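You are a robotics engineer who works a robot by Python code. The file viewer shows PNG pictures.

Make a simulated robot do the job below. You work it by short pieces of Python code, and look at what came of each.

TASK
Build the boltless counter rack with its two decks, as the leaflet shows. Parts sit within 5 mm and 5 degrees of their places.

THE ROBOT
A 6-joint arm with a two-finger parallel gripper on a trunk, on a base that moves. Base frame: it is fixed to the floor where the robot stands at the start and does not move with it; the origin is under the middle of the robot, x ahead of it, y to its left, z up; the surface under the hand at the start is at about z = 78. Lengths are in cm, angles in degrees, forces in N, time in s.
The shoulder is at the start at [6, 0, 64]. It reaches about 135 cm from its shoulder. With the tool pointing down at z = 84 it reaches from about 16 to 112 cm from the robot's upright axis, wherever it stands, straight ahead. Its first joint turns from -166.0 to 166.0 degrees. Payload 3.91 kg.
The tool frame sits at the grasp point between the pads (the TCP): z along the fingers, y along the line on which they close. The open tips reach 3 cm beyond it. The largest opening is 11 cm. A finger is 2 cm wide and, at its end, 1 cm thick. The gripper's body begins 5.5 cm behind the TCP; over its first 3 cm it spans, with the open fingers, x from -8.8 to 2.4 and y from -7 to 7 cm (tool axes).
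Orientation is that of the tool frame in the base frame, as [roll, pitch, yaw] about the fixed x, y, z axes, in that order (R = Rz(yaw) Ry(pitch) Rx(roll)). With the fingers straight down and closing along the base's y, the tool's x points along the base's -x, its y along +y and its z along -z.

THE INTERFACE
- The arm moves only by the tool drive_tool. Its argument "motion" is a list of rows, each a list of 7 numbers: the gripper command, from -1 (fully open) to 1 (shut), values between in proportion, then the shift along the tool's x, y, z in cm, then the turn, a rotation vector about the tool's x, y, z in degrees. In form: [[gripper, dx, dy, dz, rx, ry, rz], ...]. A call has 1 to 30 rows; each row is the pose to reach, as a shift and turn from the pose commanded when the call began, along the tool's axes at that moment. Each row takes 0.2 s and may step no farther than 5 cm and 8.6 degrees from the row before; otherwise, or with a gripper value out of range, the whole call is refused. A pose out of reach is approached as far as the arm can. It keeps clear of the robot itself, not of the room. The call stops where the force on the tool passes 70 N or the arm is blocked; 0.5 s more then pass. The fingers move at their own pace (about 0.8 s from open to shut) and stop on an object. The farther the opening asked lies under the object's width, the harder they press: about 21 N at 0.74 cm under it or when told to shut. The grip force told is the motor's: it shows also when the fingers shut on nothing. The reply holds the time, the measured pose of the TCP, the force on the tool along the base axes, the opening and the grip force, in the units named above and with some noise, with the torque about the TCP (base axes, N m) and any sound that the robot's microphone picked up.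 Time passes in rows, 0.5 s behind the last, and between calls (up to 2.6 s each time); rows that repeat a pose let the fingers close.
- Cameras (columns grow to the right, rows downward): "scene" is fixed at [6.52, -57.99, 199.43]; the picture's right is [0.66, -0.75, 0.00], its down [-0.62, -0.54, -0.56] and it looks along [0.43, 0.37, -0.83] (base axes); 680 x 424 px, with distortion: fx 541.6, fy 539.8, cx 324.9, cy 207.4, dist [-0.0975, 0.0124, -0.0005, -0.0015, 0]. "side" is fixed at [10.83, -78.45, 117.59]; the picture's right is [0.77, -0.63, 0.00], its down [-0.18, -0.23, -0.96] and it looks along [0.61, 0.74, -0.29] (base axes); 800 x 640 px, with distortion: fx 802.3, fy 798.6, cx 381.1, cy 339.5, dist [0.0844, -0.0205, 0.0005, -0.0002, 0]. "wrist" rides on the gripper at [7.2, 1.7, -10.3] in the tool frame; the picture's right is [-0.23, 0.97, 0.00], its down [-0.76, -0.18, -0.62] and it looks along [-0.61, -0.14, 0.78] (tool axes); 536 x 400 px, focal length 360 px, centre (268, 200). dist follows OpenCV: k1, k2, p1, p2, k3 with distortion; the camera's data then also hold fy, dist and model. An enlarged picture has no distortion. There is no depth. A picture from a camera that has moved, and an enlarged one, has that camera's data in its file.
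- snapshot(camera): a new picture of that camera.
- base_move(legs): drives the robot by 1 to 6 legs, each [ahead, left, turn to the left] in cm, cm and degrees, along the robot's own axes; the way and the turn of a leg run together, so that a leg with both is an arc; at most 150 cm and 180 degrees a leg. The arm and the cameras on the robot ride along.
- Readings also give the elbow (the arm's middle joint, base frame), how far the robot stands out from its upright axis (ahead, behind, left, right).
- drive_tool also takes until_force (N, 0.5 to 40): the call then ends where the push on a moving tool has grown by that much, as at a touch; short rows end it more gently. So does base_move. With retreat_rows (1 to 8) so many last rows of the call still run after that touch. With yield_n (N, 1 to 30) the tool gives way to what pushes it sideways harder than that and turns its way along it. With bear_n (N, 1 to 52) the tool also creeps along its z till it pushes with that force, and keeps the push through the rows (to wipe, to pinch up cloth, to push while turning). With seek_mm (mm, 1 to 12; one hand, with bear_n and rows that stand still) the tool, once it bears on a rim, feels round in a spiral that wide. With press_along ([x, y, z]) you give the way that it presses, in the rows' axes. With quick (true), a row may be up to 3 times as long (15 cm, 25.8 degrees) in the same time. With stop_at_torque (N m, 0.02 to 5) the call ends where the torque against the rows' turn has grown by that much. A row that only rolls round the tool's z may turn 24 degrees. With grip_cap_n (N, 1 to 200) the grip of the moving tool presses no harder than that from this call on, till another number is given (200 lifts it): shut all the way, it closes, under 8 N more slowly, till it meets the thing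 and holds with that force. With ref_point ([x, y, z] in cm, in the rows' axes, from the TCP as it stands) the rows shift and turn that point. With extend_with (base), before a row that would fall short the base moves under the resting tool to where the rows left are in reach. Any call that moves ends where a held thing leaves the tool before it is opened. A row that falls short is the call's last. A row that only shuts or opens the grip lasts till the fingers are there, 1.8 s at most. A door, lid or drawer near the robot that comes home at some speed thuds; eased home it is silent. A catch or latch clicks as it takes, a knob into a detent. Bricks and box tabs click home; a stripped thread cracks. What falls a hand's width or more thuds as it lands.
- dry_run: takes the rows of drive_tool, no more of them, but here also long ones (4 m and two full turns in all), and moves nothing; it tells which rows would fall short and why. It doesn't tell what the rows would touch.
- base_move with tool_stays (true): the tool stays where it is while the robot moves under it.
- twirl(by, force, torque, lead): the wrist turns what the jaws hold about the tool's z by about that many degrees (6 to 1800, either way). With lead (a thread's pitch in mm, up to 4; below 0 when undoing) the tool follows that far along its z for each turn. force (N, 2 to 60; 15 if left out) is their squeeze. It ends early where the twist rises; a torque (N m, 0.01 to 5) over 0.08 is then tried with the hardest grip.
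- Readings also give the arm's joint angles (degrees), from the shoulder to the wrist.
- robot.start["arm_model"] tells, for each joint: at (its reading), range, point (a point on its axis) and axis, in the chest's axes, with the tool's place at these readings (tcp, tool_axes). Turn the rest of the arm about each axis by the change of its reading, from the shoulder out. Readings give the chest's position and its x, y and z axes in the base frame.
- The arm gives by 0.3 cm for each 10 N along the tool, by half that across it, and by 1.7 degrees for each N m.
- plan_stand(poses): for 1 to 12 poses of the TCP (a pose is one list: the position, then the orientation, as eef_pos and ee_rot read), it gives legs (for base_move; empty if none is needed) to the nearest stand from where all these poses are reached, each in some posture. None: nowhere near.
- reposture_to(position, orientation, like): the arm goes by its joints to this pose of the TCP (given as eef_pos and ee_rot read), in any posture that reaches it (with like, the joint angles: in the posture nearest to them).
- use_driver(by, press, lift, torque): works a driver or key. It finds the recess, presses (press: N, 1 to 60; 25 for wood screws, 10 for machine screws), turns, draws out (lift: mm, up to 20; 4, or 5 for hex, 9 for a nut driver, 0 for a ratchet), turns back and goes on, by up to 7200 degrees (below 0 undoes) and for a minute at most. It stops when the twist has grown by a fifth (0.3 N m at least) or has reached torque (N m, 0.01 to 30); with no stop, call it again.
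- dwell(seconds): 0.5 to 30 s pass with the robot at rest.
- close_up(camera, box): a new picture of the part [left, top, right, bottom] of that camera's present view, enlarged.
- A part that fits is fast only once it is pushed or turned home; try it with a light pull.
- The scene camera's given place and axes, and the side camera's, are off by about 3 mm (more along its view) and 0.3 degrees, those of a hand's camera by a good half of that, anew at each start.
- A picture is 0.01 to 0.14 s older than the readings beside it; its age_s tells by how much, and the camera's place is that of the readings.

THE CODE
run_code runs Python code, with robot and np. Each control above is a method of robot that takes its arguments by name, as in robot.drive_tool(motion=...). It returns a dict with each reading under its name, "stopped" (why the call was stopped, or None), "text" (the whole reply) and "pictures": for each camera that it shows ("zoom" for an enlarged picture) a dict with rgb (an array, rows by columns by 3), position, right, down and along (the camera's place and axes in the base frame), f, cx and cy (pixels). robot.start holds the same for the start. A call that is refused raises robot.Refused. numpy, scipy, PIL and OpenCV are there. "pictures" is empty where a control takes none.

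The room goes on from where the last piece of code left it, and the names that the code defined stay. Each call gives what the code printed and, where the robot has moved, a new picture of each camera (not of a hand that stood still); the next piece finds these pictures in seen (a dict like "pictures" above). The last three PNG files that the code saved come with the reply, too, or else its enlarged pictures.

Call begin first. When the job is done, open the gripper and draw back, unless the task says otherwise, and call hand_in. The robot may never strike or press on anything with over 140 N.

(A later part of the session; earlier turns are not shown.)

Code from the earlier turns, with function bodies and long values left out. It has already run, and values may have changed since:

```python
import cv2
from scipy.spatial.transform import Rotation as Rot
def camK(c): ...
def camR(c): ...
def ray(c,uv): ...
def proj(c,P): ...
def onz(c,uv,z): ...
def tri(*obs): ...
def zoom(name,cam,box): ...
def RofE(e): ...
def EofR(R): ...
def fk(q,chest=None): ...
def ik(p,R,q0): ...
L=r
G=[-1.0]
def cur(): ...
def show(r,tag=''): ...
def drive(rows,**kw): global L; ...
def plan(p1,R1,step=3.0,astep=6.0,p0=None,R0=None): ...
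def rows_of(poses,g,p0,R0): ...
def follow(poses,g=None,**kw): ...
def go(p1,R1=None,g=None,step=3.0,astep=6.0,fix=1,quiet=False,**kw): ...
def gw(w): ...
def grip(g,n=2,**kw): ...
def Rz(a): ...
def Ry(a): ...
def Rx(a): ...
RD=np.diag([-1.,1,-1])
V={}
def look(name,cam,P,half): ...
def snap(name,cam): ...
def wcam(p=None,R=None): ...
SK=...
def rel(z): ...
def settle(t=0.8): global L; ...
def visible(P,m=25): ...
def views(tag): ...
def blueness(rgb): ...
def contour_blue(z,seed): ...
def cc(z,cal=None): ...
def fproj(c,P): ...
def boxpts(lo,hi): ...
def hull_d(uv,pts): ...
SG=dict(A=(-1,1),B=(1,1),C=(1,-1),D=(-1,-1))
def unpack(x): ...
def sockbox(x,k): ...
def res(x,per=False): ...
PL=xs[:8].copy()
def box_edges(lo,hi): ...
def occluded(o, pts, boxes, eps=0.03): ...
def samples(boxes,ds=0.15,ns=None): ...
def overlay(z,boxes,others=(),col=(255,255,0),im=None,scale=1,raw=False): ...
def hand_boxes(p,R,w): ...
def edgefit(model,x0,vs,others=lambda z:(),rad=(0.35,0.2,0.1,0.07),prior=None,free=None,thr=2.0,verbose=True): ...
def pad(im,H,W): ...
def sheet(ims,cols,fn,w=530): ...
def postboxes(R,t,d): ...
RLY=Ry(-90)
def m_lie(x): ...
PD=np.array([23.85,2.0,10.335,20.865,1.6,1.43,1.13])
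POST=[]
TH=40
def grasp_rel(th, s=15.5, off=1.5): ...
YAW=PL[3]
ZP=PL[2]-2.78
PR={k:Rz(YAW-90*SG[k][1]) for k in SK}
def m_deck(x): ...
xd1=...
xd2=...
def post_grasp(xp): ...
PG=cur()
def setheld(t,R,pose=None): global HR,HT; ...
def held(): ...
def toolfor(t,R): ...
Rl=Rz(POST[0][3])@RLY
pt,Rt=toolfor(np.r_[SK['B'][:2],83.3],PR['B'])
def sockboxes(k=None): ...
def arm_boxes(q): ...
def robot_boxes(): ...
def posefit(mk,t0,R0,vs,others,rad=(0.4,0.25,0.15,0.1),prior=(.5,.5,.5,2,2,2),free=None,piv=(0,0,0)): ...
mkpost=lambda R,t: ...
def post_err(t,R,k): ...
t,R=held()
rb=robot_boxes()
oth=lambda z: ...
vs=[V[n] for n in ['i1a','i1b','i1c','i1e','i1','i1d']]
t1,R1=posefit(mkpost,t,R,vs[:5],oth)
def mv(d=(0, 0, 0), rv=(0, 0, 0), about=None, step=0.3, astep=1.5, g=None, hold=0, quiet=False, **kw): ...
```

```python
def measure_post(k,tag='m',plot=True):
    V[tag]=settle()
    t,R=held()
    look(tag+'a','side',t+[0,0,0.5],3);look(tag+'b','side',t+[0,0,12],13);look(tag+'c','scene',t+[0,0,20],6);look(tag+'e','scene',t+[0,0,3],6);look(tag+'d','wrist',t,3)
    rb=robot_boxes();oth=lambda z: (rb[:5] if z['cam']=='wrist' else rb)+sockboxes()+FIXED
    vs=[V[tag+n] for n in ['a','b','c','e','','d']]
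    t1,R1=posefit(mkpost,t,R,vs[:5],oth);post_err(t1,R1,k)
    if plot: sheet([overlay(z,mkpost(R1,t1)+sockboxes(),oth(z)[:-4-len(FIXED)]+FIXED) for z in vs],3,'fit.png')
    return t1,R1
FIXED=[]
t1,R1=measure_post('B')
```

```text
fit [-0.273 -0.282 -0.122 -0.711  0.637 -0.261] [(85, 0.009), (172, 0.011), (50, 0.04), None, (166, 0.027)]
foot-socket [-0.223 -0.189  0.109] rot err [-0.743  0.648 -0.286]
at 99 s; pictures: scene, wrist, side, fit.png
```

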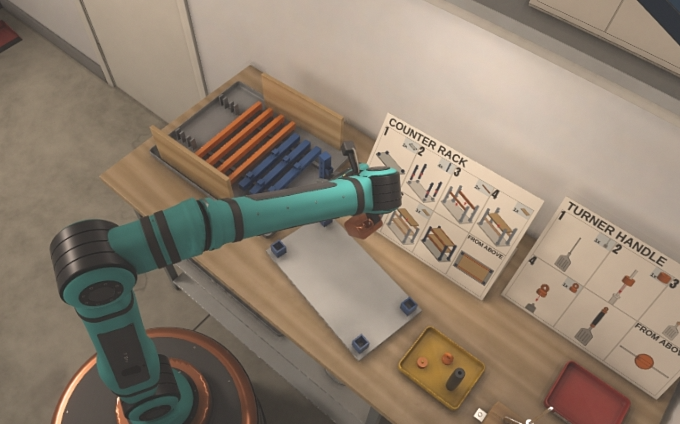

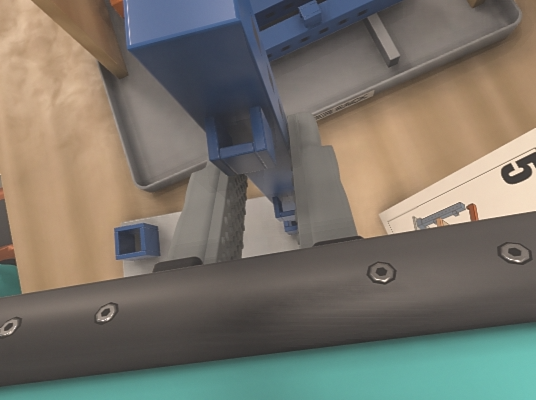

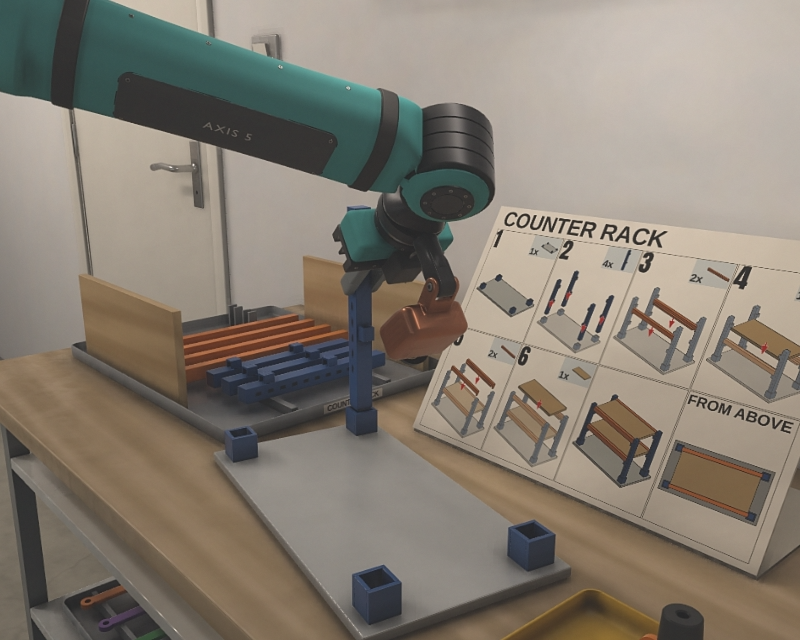

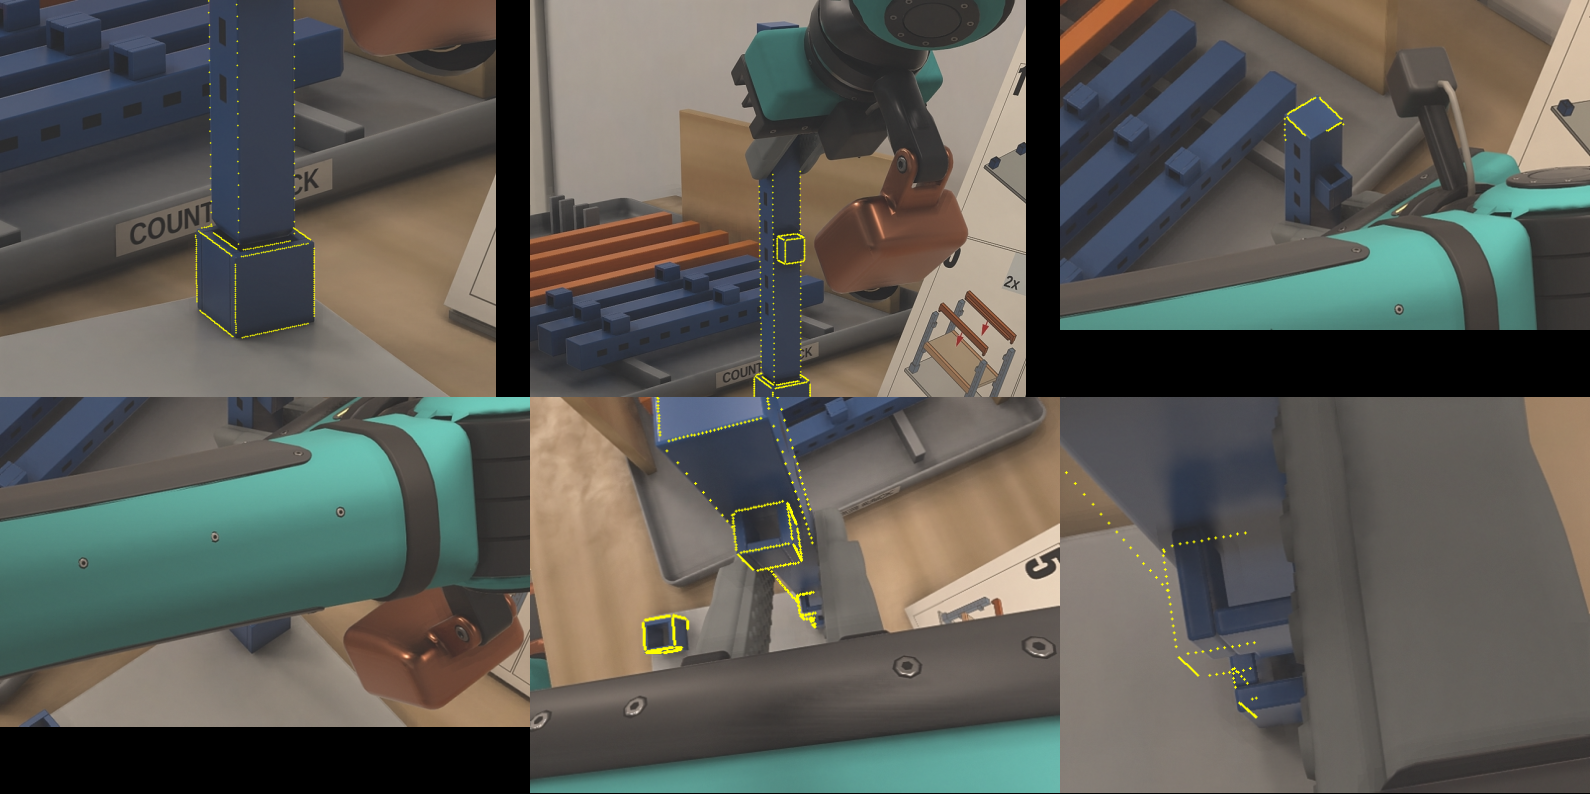

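```python
def enh(z,P,half,out=800,gain=2.2):
    c=cc(z);u=fproj(c,P)[0];s=c['f']/((np.array(P)-c['position'])@c['along']);h=half*s
    k=out/(2*h*4/3);M=np.array([[k,0,-(u[0]-h*4/3)*k],[0,k,-(u[1]-h)*k]])
    im=cv2.warpAffine(z['rgb'],M,(out,out*3//4),flags=cv2.INTER_CUBIC)
    im=np.clip(im.astype(float)*gain,0,255).astype(np.uint8)
    o=dict(z);o['rgb']=im;o['f']=z['f']*k;o['cx']=(z['cx']-0.5)*k+M[0,2]+0.5;o['cy']=(z['cy']-0.5)*k+M[1,2]+0.5
    return o
e1=enh(V['ma'],SK['B'],1.6);e2=enh(V['i1a'],SK['B']+[0,0,0.8],1.9);e3=enh(V['md'],SK['B']+[0,0,1],1.8,gain=1.8);e4=enh(V['p1s2'],[82.5,5.2,80.9],1.8)
sheet([e['rgb'] for e in (e1,e2,e3,e4)],2,'fit.png',800)
```

```text
at 99 s; pictures: fit.png
```

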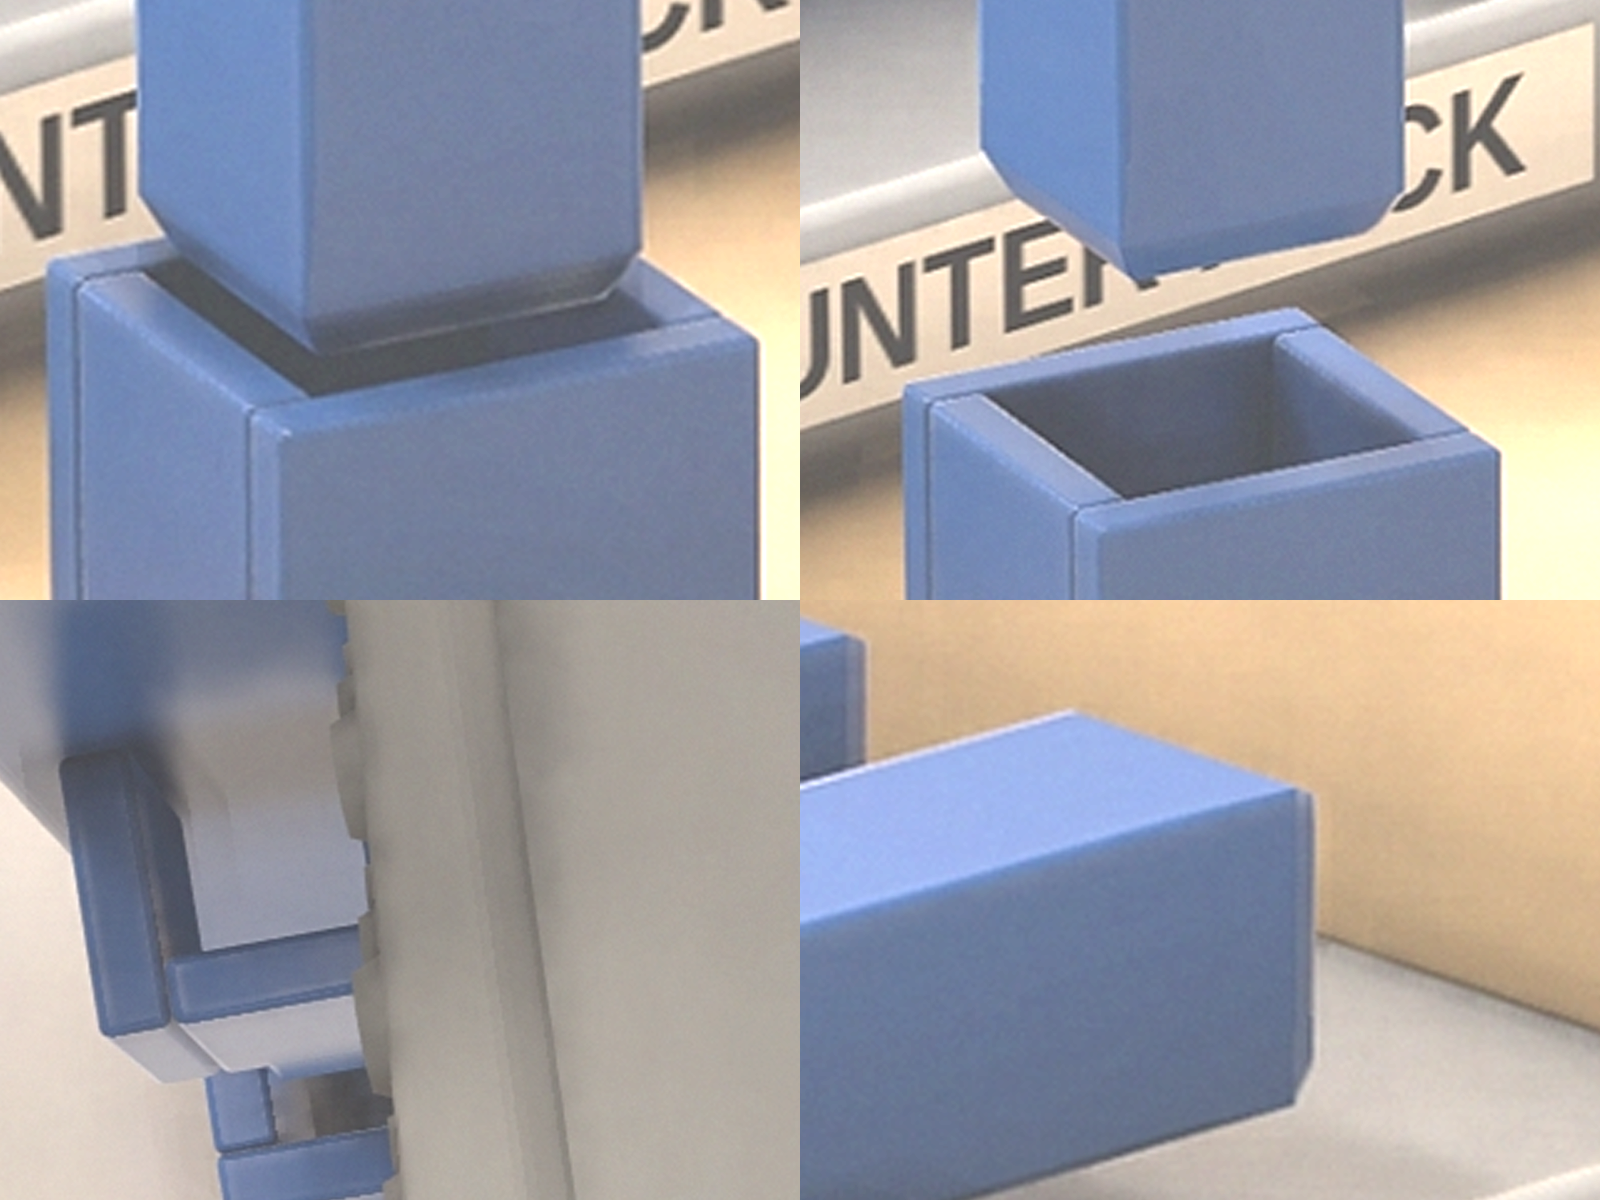

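```python
c=cc(e1)
pts=[onz(c,u,PL[2]) for u in [(183,258),(312,354),(607,296)]]
for q in pts: print(Rz(YAW).T@(q-SK['B']))
print('inner',[Rz(YAW).T@(onz(c,u,PL[2])-SK['B']) for u in [(143,271),(313,398),(661,328)]])
print('outer',[Rz(YAW).T@(onz(c,u,PL[2])-SK['B']) for u in [(46,259),(282,436),(760,338)]])
ctr=(pts[0]+pts[2])/2;print(ctr-SK['B'])
for u in [(138,192),(303,313),(642,248)]:
    print([Rz(YAW).T@(onz(c,u,PL[2]+h)-SK['B']) for h in (0.25,0.3)])
```

```text
[-0.751  1.072  0.   ]
[-0.763 -0.486  0.   ]
[ 0.996 -0.494  0.   ]
inner [array([-1.023,  1.005,  0.   ]), array([-1.037, -1.041,  0.   ]), array([ 1.035, -1.036,  0.   ])]
outer [array([-1.404,  1.408,  0.   ]), array([-1.417, -1.436,  0.   ]), array([ 1.431, -1.411,  0.   ])]
[0.174 0.261 0.   ]
[array([-0.815,  1.482,  0.25 ]), array([-0.871,  1.367,  0.3  ])]
[array([-0.822, -0.503,  0.25 ]), array([-0.878, -0.615,  0.3  ])]
[array([ 1.189, -0.529,  0.25 ]), array([ 1.13 , -0.641,  0.3  ])]
at 99 s; pictures: none, as the robot has not moved
```

```python
mv([0,0,0.3]);mv([-0.18,-0.28,0],hold=1)
r=mv([0,0,-1.6],step=0.15,until_force=4)
settle();show(L);print(held()[0]-SK['B'])
look('i2a','side',SK['B'],3);sheet([enh(V['i2a'],SK['B'],1.6)['rgb']],1,'fit.png',800)
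```

```text
p [65.4, -9.13, 98.9] e [179.4, -50.1, 79.8] F [-0.1, -1.0, -1.7] M [-0.01, -0.02, -0.02] w 1.96 g 21.0 q [23.6, 2.6, 0.0, 103.5, 48.6, 89.0, 69.1] 
 p [65.14, -9.41, 99.19] e [179.5, -50.1, 79.8] F [0.1, 0.5, -1.3] M [-0.02, 0.02, 0.02] w 1.96 g 20.9 q [23.9, 2.4, 0.0, 103.5, 48.5, 89.3, 69.0] 
 p [65.04, -9.45, 97.42] e [179.4, -50.4, 79.7] F [0.4, 1.0, -1.2] M [0.06, -0.06, 0.0] w 1.96 g 20.8 q [24.0, 2.8, 0.0, 104.9, 48.7, 88.2, 67.6] 
 p [65.02, -9.45, 97.41] e [179.4, -50.4, 79.7] F [0.39, 0.64, -0.96] M [0.08, -0.04, -0.01] w 1.96 g 20.7 q [24.1, 2.8, 0.0, 104.9, 48.7, 88.2, 67.5] 
[-0.154 -0.287 -1.156]
at 103 s; pictures: scene, wrist, side, fit.png
```

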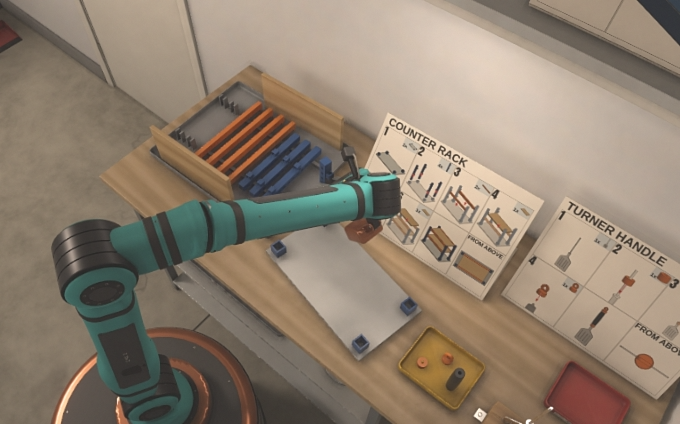

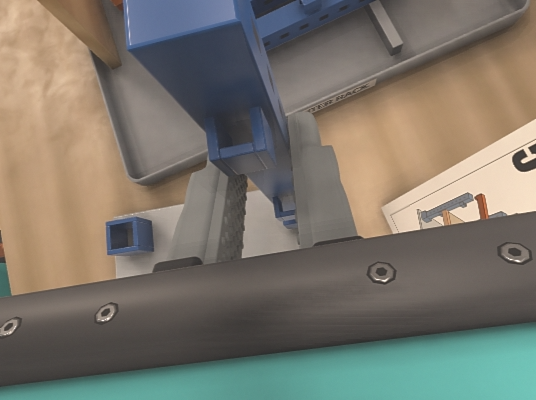

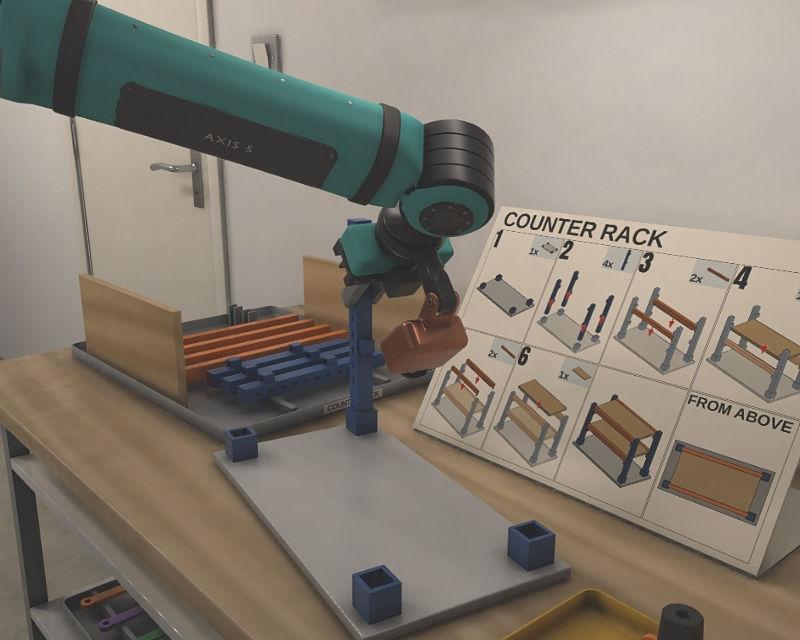

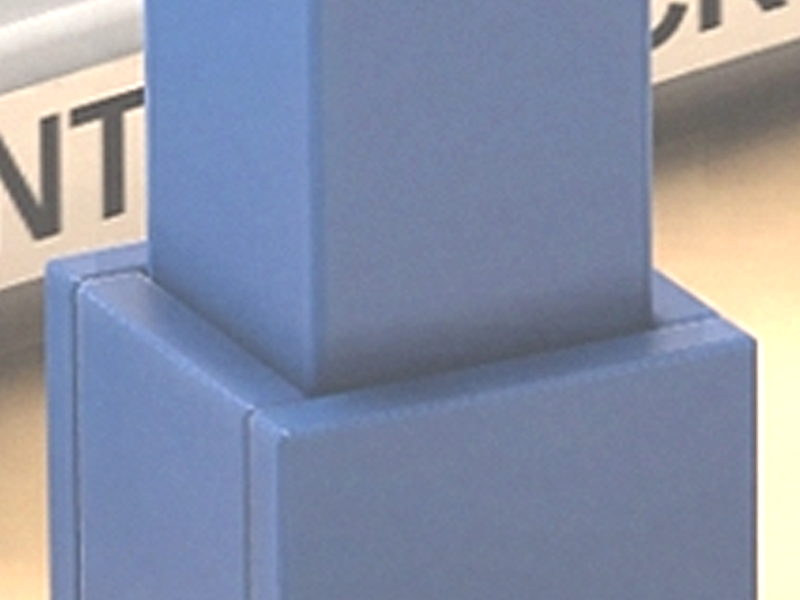

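```python
r=mv([0.04,0.06,-2.0],step=0.15,until_force=10);print(r['text'])
settle();show(L);print(held()[0]-SK['B'])
```

```text
p [65.15, -9.38, 96.02] e [179.4, -50.3, 79.7] F [0.2, 0.5, 1.4] M [-0.01, -0.02, -0.04] w 1.96 g 20.5 q [23.9, 3.2, 0.0, 106.0, 48.7, 87.1, 66.5] STOP stopped in row 14: the force on the tool changed by as much as was asked; the commanded pose now lies on the row's line, as far along as the tool got
clock: 106.9
eef_pos: [65.15, -9.38, 96.02]
ee_rot: [179.4, -50.3, 79.7]
ft_force: [0.2, 0.5, 1.4]
moment: [-0.01, -0.02, -0.04]
gripper_width: 1.96
grip_force: 20.5
joint angles: [23.9, 3.2, 0.0, 106.0, 48.7, 87.1, 66.5]
elbow: [13.06, -3.42, 123.0]
joints allow a turn about the tool's z of: [100.0, -240.0]
robot x, y, heading: [0.28, 0.29, 0.0]
stands out: [70.1, 30.5, 30.5, 32.2]
chest position: [6.15, -0.1, 63.91]
chest axes: [[1.0, 0.0001, -0.003], [0.0, 1.0, 0.0008], [0.003, -0.0008, 1.0]]
stopped in row 14: the force on the tool changed by as much as was asked; the commanded pose now lies on the row's line, as far along as the tool got
 p [65.14, -9.39, 96.02] e [179.4, -50.3, 79.7] F [-0.19, 0.05, 1.38] M [0.02, -0.01, 0.0] w 1.96 g 20.3 q [23.9, 3.1, 0.0, 106.1, 48.7, 87.1, 66.5] 
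[-0.039 -0.255 -2.549]
at 108 s; pictures: scene, wrist, side
```

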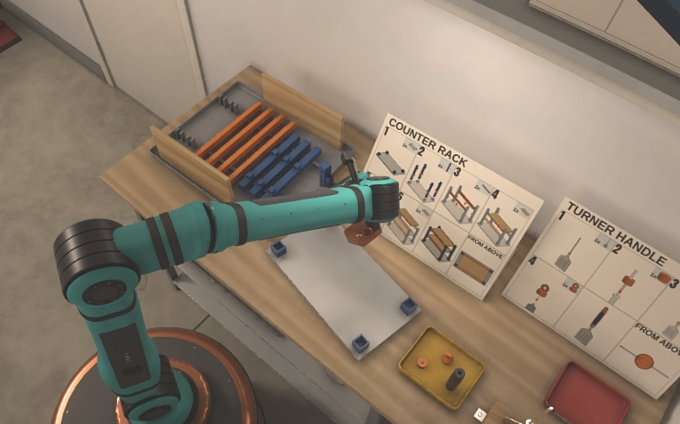

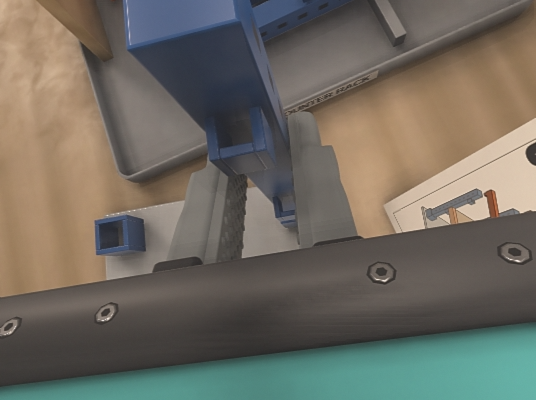

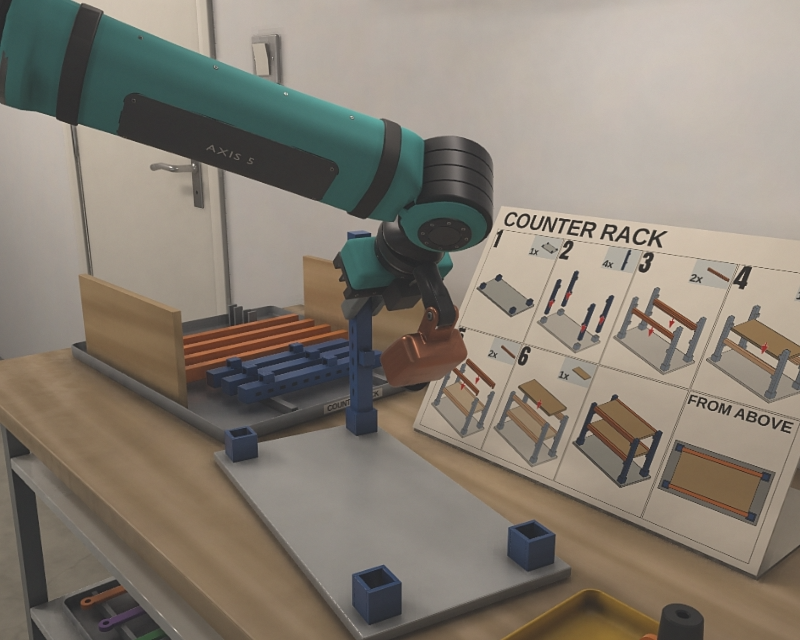

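```python
r=mv([0,0,-0.25],step=0.1,hold=3)
r=mv([0,0,-0.15],step=0.1,hold=3)
r=mv([0,0,0.45],step=0.15,hold=3)
r=mv([0,0,0.2],step=0.1,hold=3)
```

```text
p [65.13, -9.41, 96.01] e [179.4, -50.4, 79.8] F [0.37, -0.11, 7.04] M [0.04, -0.03, 0.02] w 1.96 g 21.4 q [24.0, 3.2, 0.0, 106.1, 48.7, 87.2, 66.5] 
 p [65.15, -9.37, 95.96] e [179.2, -50.4, 79.9] F [0.75, -0.22, 13.08] M [0.06, -0.03, 0.01] w 1.96 g 20.9 q [24.0, 3.2, 0.0, 106.1, 48.8, 87.1, 66.3] 
 p [65.24, -9.21, 96.01] e [179.3, -50.2, 79.7] F [0.31, -0.32, -1.05] M [-0.17, 0.02, -0.03] w 1.96 g 21.0 q [23.9, 3.1, 0.0, 106.0, 48.6, 87.1, 66.6] 
 p [65.1, -9.32, 96.2] e [179.4, -50.2, 79.7] F [-0.13, -0.14, -1.35] M [-0.06, 0.02, -0.01] w 1.96 g 20.5 q [23.9, 3.1, 0.0, 105.9, 48.6, 87.2, 66.8]
at 113 s; pictures: scene, wrist, side
```

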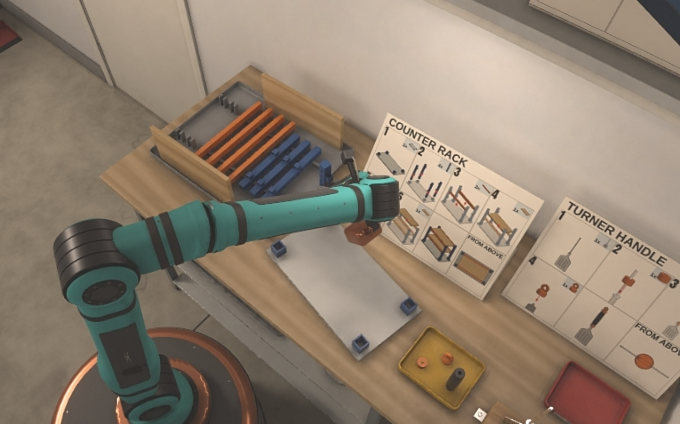

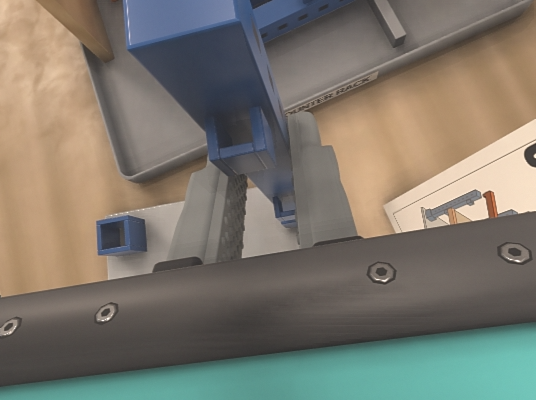

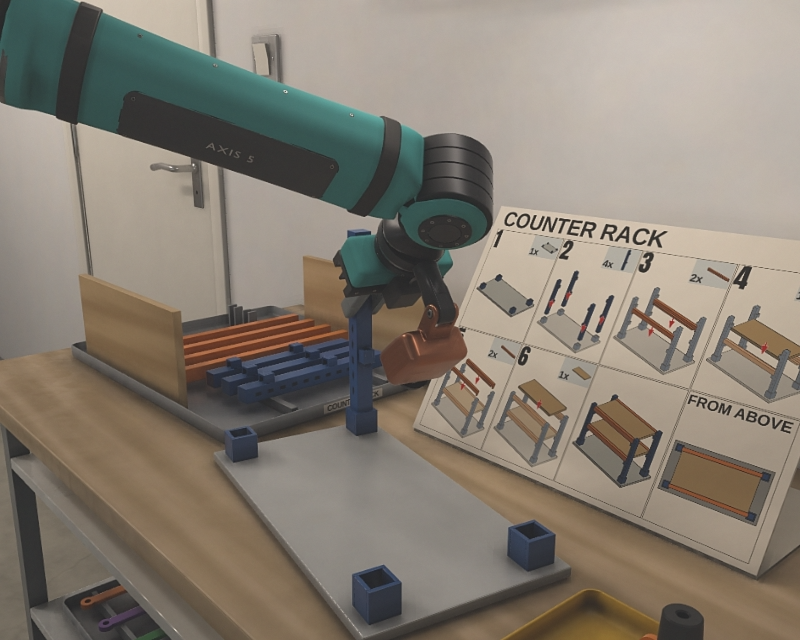

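```python
r=mv([0,0,-0.28],step=0.1,hold=3)
grip(gw(4.5),4)
p,R=cur();mv(-R[:,2]*7,step=1)
mv([0,0,6],step=2)
settle()
def standing(k,tag='s',vs_extra=(),plot=True):
    t=np.r_[SK[k][:2],ZP]
    look(tag+'b','side',t+[0,0,12],13);look(tag+'a','side',t+[0,0,21],4);look(tag+'c','scene',t+[0,0,13],10)
    rb=robot_boxes();oth=lambda z: rb+sockboxes()+FIXED
    vs=[V[tag+n] for n in 'bac']
    t1,R1=posefit(mkpost,t+[0,0,0.15],PR[k],vs,oth,prior=(.03,.03,.3,2,2,2));post_err(t1,R1,k);print('top',t1+R1@[0,0,PD[0]])
    if plot: sheet([overlay(z,mkpost(R1,t1)+sockboxes(),rb+FIXED) for z in vs],3,'fit.png')
    return t1,R1
PS={};PS['B']=standing('B')
```

```text
p [65.11, -9.38, 95.94] e [179.4, -50.3, 79.7] F [0.09, 0.21, 1.32] M [0.06, 0.0, -0.02] w 1.96 g 20.9 q [24.0, 3.2, 0.0, 106.0, 48.7, 87.2, 66.5] 
grip p [65.18, -9.36, 95.85] e [179.7, -50.4, 79.6] F [0.05, 0.11, 0.41] M [0.04, -0.01, 0.0] w 4.44 g 0.2 q [23.9, 3.2, 0.0, 106.2, 48.7, 87.1, 66.5] 
 p [64.13, -14.8, 100.29] e [179.7, -50.4, 79.6] F [-0.9, 0.4, 0.4] M [-0.03, 0.02, 0.0] w 4.44 g 0.0 q [28.8, 3.6, 0.0, 100.9, 47.3, 93.8, 67.0] 
 p [64.06, -14.68, 106.33] e [179.5, -50.3, 79.5] F [-0.3, -0.6, 0.4] M [-0.01, 0.01, 0.0] w 4.44 g 0.0 q [28.8, 2.9, 0.0, 95.4, 47.7, 98.0, 71.6] 
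fit [ 0.013 -0.009  0.    -0.167  0.152 -0.028] [(319, 0.003), (158, 0.008), None]
foot-socket [ 0.013 -0.009 -2.63 ] rot err [-0.167  0.152 -0.028]
top [ 65.785  -7.461 103.282]
at 119 s; pictures: scene, wrist, side, fit.png
```

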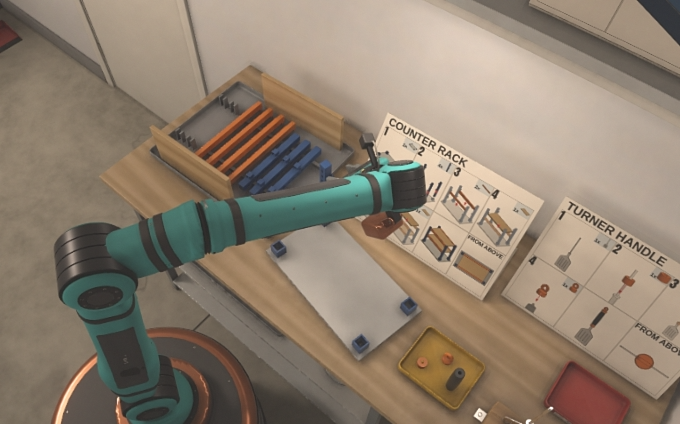

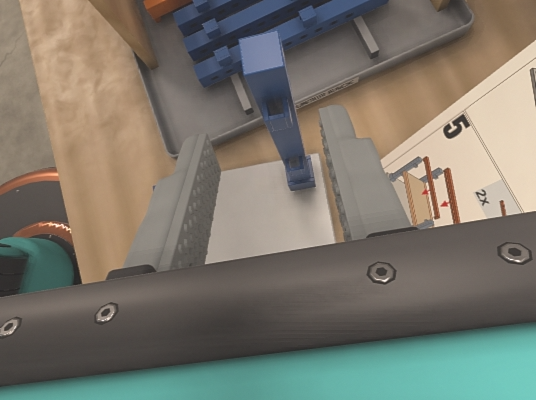

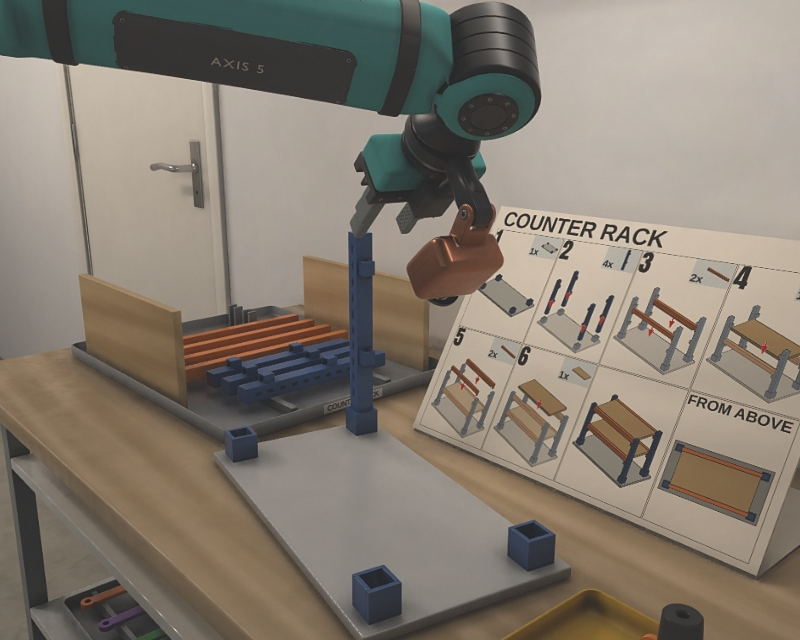

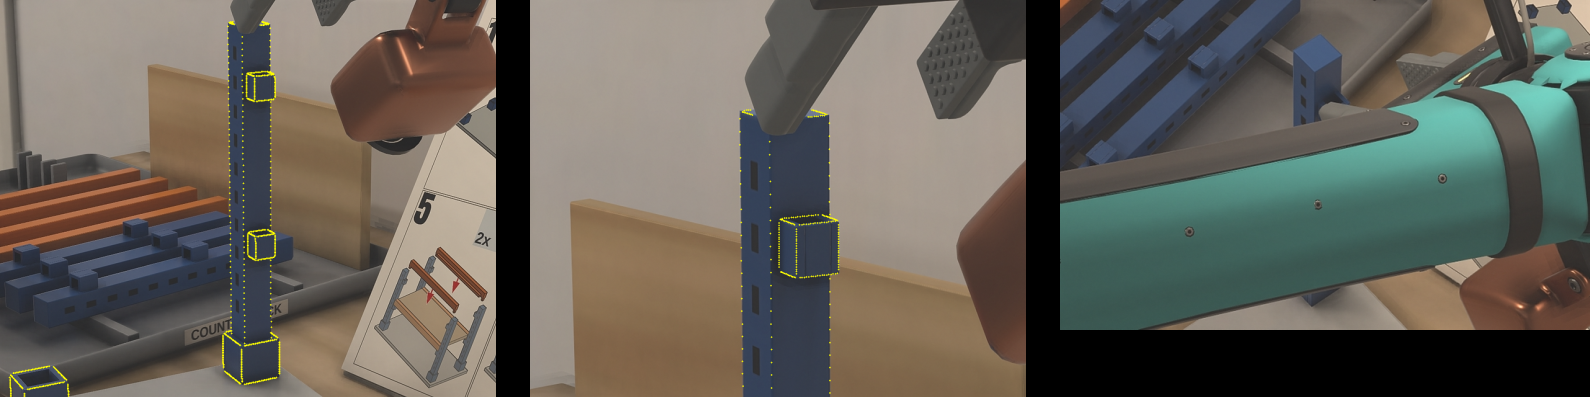

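```python
PD=np.array([24.0,2.0,10.49,21.02,1.6,1.43,1.13])
def mkpost(R,t):
    B=postboxes(R,t,PD); B[0]=([-1,-1,0.25],[1,1,24.],R,t)
    return B+[([-.84,-.84,0],[.84,.84,0.005],R,t)]
for xp in POST: xp[:3]+=Rz(xp[3])@np.array([0.15,0,0]); xp[4:11]=PD
PS['B']=(np.r_[SK['B'][:2],ZP],PR['B'])
ENV={}
ENV['deck1']=m_deck(np.r_[xd1[:6],13.4]);ENV['deck2']=m_deck(xd2)
ENV['table']=[([34,-100,70],[100,55,78.25],np.eye(3),np.zeros(3))]
ENV['plate']=[([-10,-18.5,-1],[10,18.5,0],Rz(YAW),np.r_[PL[:2],ZP])]
ENV['sockets']=sockboxes()
ENV['leaflet']=[([0,-42.6,0],[1.5,0,30.2],Rz(1.6)@Ry(28),np.array([72.7,-8.9,78.3]))]
ENV['leaflet2']=[([0,-42.6,0],[1.5,0,30.2],Rz(1.6)@Ry(28),np.array([76.5,-54,78.3]))]
ENV['ytray']=[([45.5,-61,78],[59.5,-45.5,80.3],np.eye(3),np.zeros(3)),([50,-59,78],[55,-53,88],np.eye(3),np.zeros(3))]
ENV['wall']=[([97,-100,70],[110,100,200],np.eye(3),np.zeros(3))]
ENV['postB']=mkpost(PR['B'],PS['B'][0])
def surf(boxes,ds=0.8):
    P=[]
    for lo,hi,R,t in boxes:
        ax=[np.linspace(lo[i],hi[i],max(2,int(np.ceil((hi[i]-lo[i])/ds))+1)) for i in range(3)]
        g=np.stack(np.meshgrid(*ax,indexing='ij'),-1);m=np.ones(g.shape[:3],bool);m[1:-1,1:-1,1:-1]=False
        P.append(g[m]@R.T+t)
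    return np.vstack(P)
def sdf(P,boxes):
    d=np.full(len(P),1e9)
    for lo,hi,R,t in boxes:
        lo=np.array(lo,float);hi=np.array(hi,float);q=np.abs((P-t)@R-(lo+hi)/2)-(hi-lo)/2
        d=np.minimum(d,np.linalg.norm(np.maximum(q,0),axis=1)+np.minimum(q.max(1),0))
    return d
I3=np.eye(3);O3=np.zeros(3)
def hand_parts(w):
    hb=hand_boxes(O3,I3,w)
    return dict(fingers=surf(hb[:4],0.6),body=surf(hb[4:6]),copper=surf(hb[6:8]),flange=surf(hb[8:9],1.2),cam=surf([([6.2,0.1,-13.0],[10.0,3.4,-9.3],I3,O3),([3,0,-15],[9.5,3,-11.5],I3,O3)]))
def check(poses,w=None,heldboxes=None,skip=(),q0=None,lim=2.5,pr=True):
    parts=hand_parts(L['gripper_width'] if w is None else w)
    if heldboxes is not None: parts['held']=surf(heldboxes,0.6)
    q=np.array(L['joint angles'] if q0 is None else q0,float);best={};Q=[]
    for i,(p,R) in enumerate(poses):
        q,e=ik(p,R,q);Q.append(q)
        if e>0.1: print('IK fail',i,e)
        pts=fk(q)[2];u=(pts[3]-pts[5])/np.linalg.norm(pts[3]-pts[5])
        for en,eb in ENV.items():
            if en in skip: continue
            ds={n:sdf(P@R.T+p,eb).min() for n,P in parts.items()}
            s=np.linspace(0,60,31);ds['arm']=(sdf(pts[5]+s[:,None]*u,eb)-np.where(s<25,6.3,7.5)).min()
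            s=np.linspace(0,1,20);ds['upper']=(sdf(pts[1]+s[:,None]*(pts[3]-pts[1]),eb)-9).min()
            for n,d in ds.items():
                if d<best.get((n,en),(lim,))[0]: best[(n,en)]=(round(float(d),2),i)
    Q=np.array(Q)
    if pr: print('clear:',best,'| q min',Q.min(0).round(),'max',Q.max(0).round(),'jump',np.abs(np.diff(Q,axis=0)).max().round(1) if len(Q)>1 else 0)
    return best,Q
def route(way,step=3.0,astep=6.0,start=None):
    p0,R0=start or cur();out=[]
    for p,R in way:
        out+=plan(np.array(p,float),R,step,astep,p0,R0);p0,R0=out[-1]
    return out
gp,gR=grasp_rel(TH,15.65,1.7);gp=gp+[0.5,0,0]
pg,Rg=post_grasp(POST[1])
p,R=cur()
way=[(p+[0,0,10],R),([60,-8,118],Rz(-45)@RD),([62,7,114],Rz(2)@Ry(-20)@RD),(pg+[0,0,17],Rg),(pg+[0,0,4.5],Rg)]
ps=route(way);check(ps+[(pg,Rg)],w=3.0);
```

```text
clear: {('cam', 'deck1'): (2.25, 34), ('flange', 'deck1'): (1.85, 36), ('arm', 'deck1'): (2.32, 36), ('fingers', 'table'): (1.43, 36)} | q min [-10. -11.   0.  80. -15.  19.   6.] max [ 29.   3.   0. 128.  49. 108.  80.] jump 7.8
at 119 s; pictures: none, as the robot has not moved
```

```python
follow(ps,g=gw(2.9));go(pg+[0,0,4.5],Rg,fix=0);V['h1']=settle();show(L)
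def pick_post(xp,pg,Rg):
    global PG
    r=go(pg,Rg,step=0.8,fix=0,until_force=5)
    if r['stopped'] and cur()[0][2]>pg[2]+0.4: print('stopped high');return False
    if r['stopped']: mv([0,0,0.15])
    grip(1.0,4);settle();show(L);PG=cur()
    setheld(xp[:3],Rz(xp[3])@RLY,PG)
    mv([0,0,5],step=1);V['g1']=settle();show(L);return True
pick_post(POST[1],pg,Rg)
```

```text
p [65.77, 8.58, 87.13] e [-179.7, 40.0, -177.6] F [-0.7, -0.2, 0.2] M [0.01, 0.01, 0.0] w 2.87 g 0.0 q [-9.9, -8.2, 0.0, 124.8, -12.9, 24.1, 17.6] 
 p [65.78, 8.58, 87.14] e [-179.7, 40.0, -177.6] F [0.16, 0.11, 0.29] M [0.04, -0.03, 0.03] w 2.87 g 0.0 q [-9.9, -8.2, 0.0, 124.8, -12.9, 24.1, 17.6] 
 p [65.75, 8.3, 82.72] e [179.9, 39.7, -178.0] F [0.6, 0.5, -0.4] M [-0.01, -0.01, 0.0] w 2.87 g 0.0 q [-9.7, -6.4, 0.0, 128.1, -14.5, 19.3, 19.7] 
grip p [65.71, 8.26, 82.68] e [179.5, 39.9, -178.3] F [0.0, 0.35, 0.76] M [-0.06, 0.13, -0.03] w 2.0 g 20.5 q [-9.6, -6.4, 0.0, 128.2, -14.0, 19.0, 19.3] 
 p [65.71, 8.25, 82.68] e [179.5, 39.9, -178.3] F [-0.03, 0.03, 0.81] M [-0.05, 0.11, 0.02] w 2.0 g 21.1 q [-9.6, -6.4, 0.0, 128.2, -14.0, 19.0, 19.3] 
 p [65.71, 8.62, 87.65] e [179.5, 39.9, -178.3] F [0.4, 0.0, -2.1] M [-0.01, 0.06, 0.0] w 2.0 g 21.1 q [-9.7, -8.5, 0.0, 124.5, -11.1, 24.6, 16.2] 
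 p [65.69, 8.63, 87.65] e [179.5, 39.9, -178.3] F [0.25, 0.06, -1.38] M [0.03, 0.05, -0.01] w 2.0 g 21.1 q [-9.7, -8.6, 0.0, 124.5, -11.1, 24.6, 16.2]
at 137 s; pictures: scene, wrist, side
```

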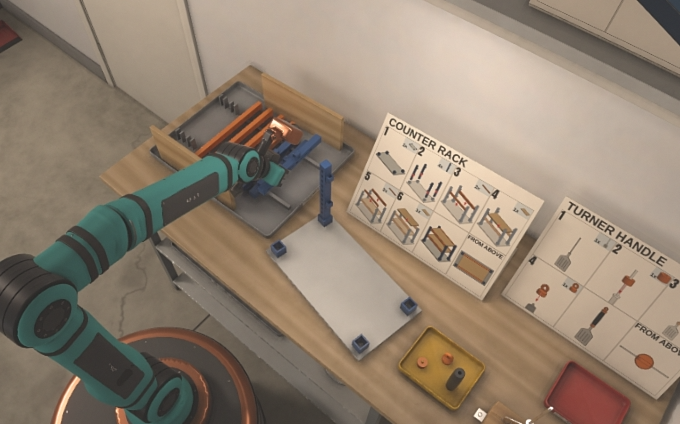

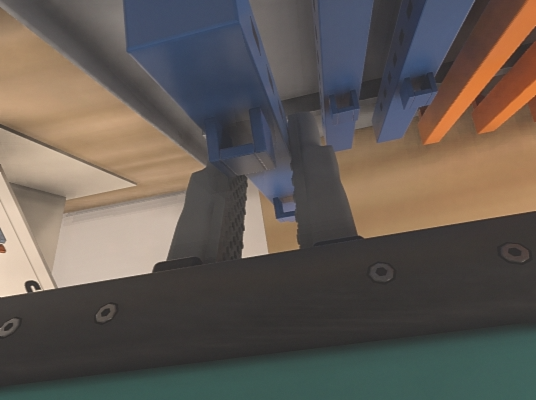

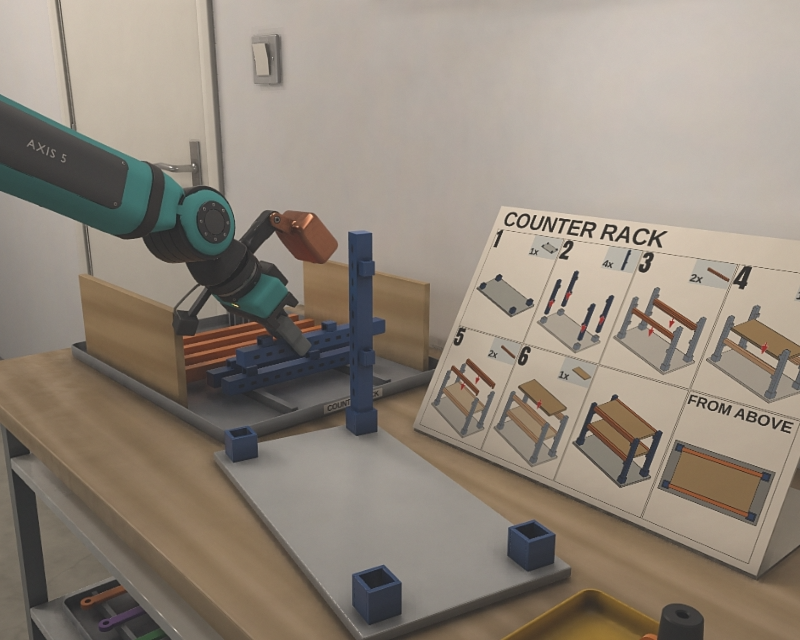

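```python
def centre_held(axis=1,c=(0,0,15.65)):
    global HT,HR
    a=HR[:,axis];s=np.sign(a[1]);rv=np.cross(a,[0,s,0]);Q=Rot.from_rotvec(rv).as_matrix()
    pt=HT+HR@np.array(c,float);HR=Q@HR;pt[1]=0;HT=pt-HR@np.array(c,float)
centre_held()
def post_route(k):
    p,R=cur();sg=SG[k][1]
    way=[([62,7,112],R),([58,-6,122],Rz(-10-sg*25)@Ry(-10)@RD),([SK[k][0]-1,-20,122],Rz(-10-sg*60)@Ry(20)@RD),toolfor(np.r_[SK[k][:2],101],PR[k]),toolfor(np.r_[SK[k][:2],86],PR[k])]
    return route(way)
ps=post_route('C');b,Q=check(ps+[toolfor(np.r_[SK['C'][:2],83],PR['C'])],heldboxes=mkpost(HR,HT),lim=4)
if min(v[0] for v in b.values())>0.8:
    follow(ps);go(*toolfor(np.r_[SK['C'][:2],82.9],PR['C']),step=1,fix=0)
    FIXED=ENV['postB']
    t,R=held();post_err(t,R,'C')
    t1,R1=measure_post('C')
```

```text
clear: {('cam', 'deck1'): (2.28, 0), ('held', 'sockets'): (0.94, 35), ('held', 'plate'): (3.72, 35)} | q min [-10. -15.   0.  73. -52.  28. -99.] max [ 21.   3.   0. 123.   4. 112.  15.] jump 7.6
 p [60.14, -37.14, 99.72] e [179.9, -50.3, -100.7] F [-0.3, -0.4, -2.2] M [0.01, 0.0, -0.01] w 2.0 g 21.1 q [20.8, 2.0, 0.0, 103.4, -52.6, 72.5, -84.1] 
foot-socket [ 0.07  -0.006  0.892] rot err [-0.186  0.101  0.04 ]
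fit [ 0.002 -0.06   0.048  0.045  0.169  0.437] [(113, 0.011), (338, 0.021), (240, 0.015), (185, 0.012), (168, 0.033)]
foot-socket [ 0.073 -0.056  0.95 ] rot err [-0.142  0.269  0.477]
at 148 s; pictures: scene, wrist, side, fit.png
```

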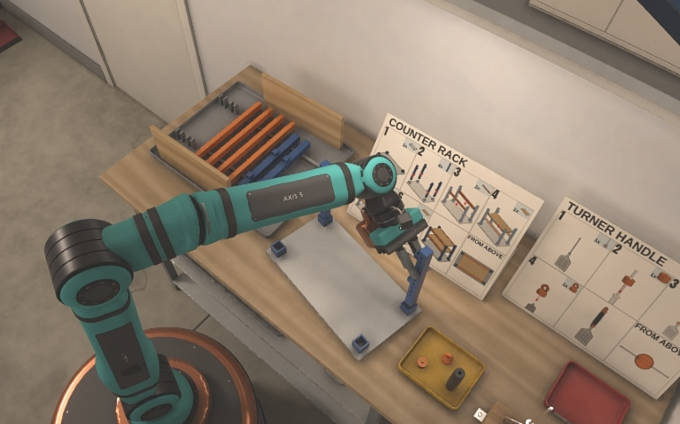

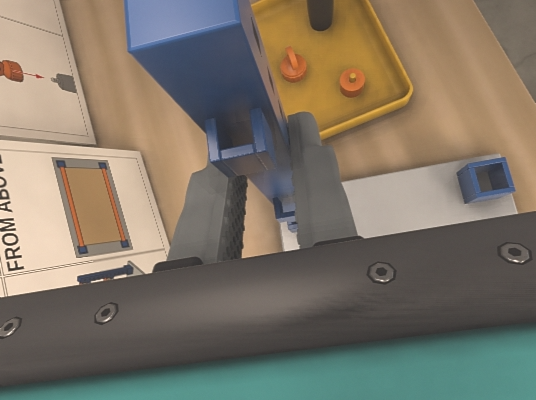

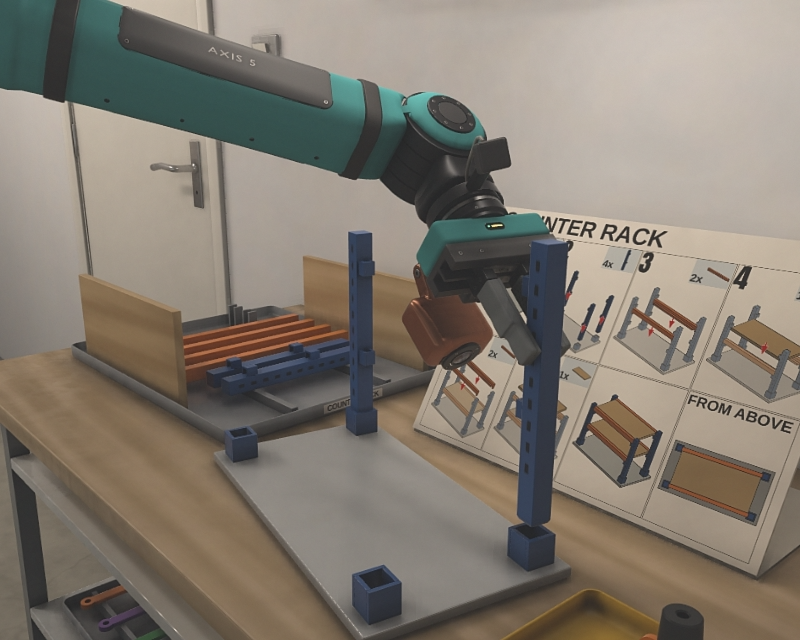

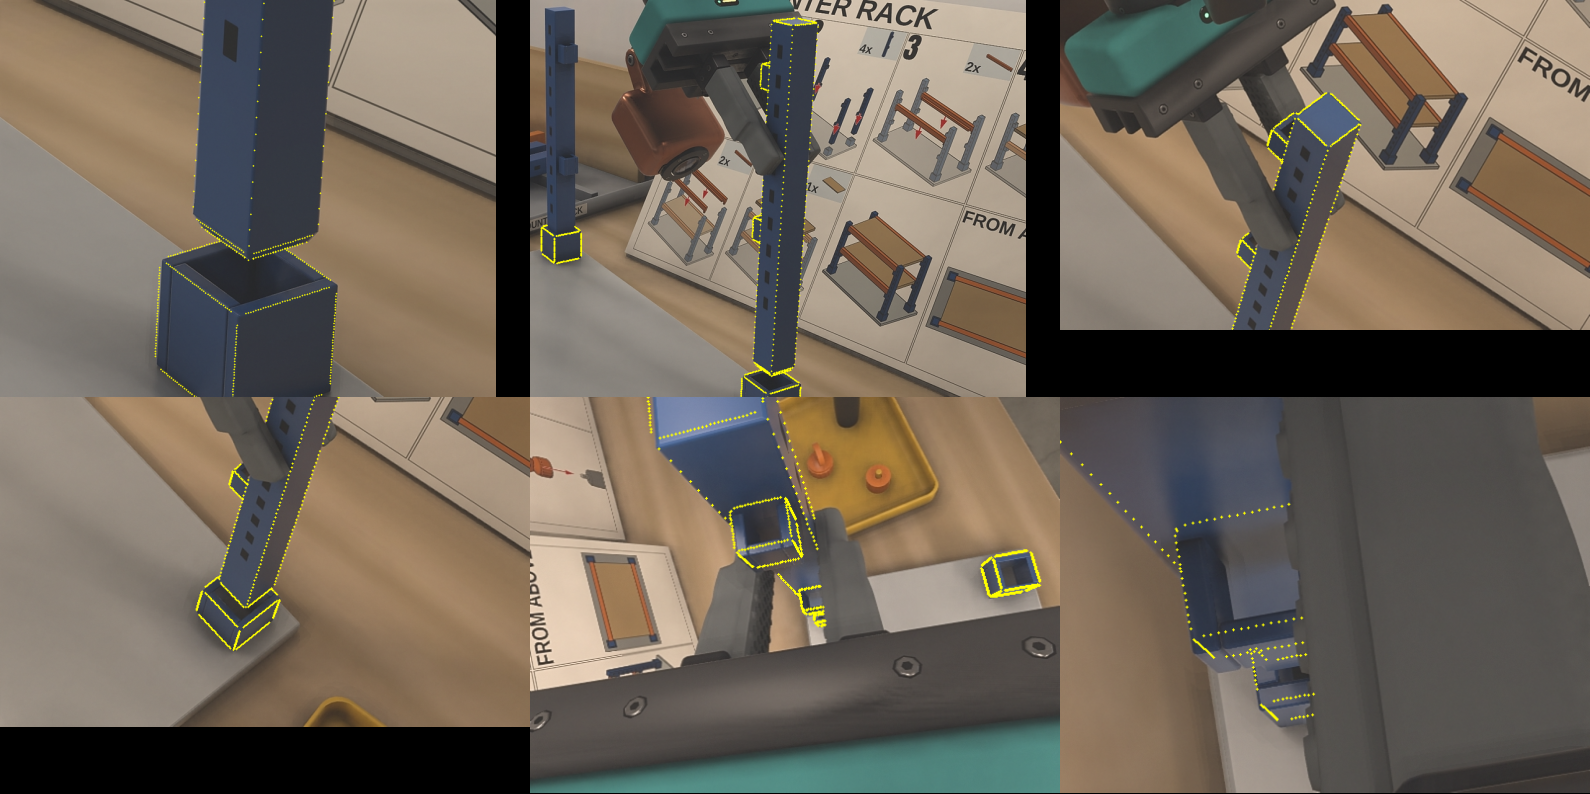

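```python
setheld(t1,R1)
def align_post(k,t1,R1):
    rv=np.degrees(Rot.from_matrix(PR[k]@R1.T).as_rotvec());d=np.r_[(SK[k]-t1)[:2],0]
    mv(d,rv,about=t1,hold=1)
align_post('C',t1,R1)
r=mv([0,0,-2.3],step=0.15,until_force=4)
settle();show(L);print(held()[0]-SK['C'])
look('i2a','side',SK['C'],3);sheet([enh(V['i2a'],SK['C'],1.9)['rgb']],1,'fit.png',800)
```

```text
p [59.9, -37.18, 99.66] e [-179.8, -49.8, -101.5] F [-0.6, 0.0, -0.7] M [0.02, -0.01, 0.0] w 2.0 g 21.5 q [21.0, 1.9, 0.0, 103.3, -52.0, 72.7, -84.1] 
 p [59.95, -37.22, 97.5] e [-179.7, -49.9, -101.4] F [-0.4, 0.1, -1.8] M [0.01, -0.03, 0.02] w 2.0 g 20.5 q [21.0, 2.3, 0.0, 105.3, -52.7, 71.2, -82.0] 
 p [59.97, -37.25, 97.49] e [-179.7, -49.8, -101.4] F [0.0, 0.18, -1.41] M [0.04, -0.03, 0.0] w 2.0 g 21.5 q [21.0, 2.4, 0.0, 105.2, -52.6, 71.2, -82.1] 
[-0.008 -0.045 -1.306]
at 153 s; pictures: scene, wrist, side, fit.png
```

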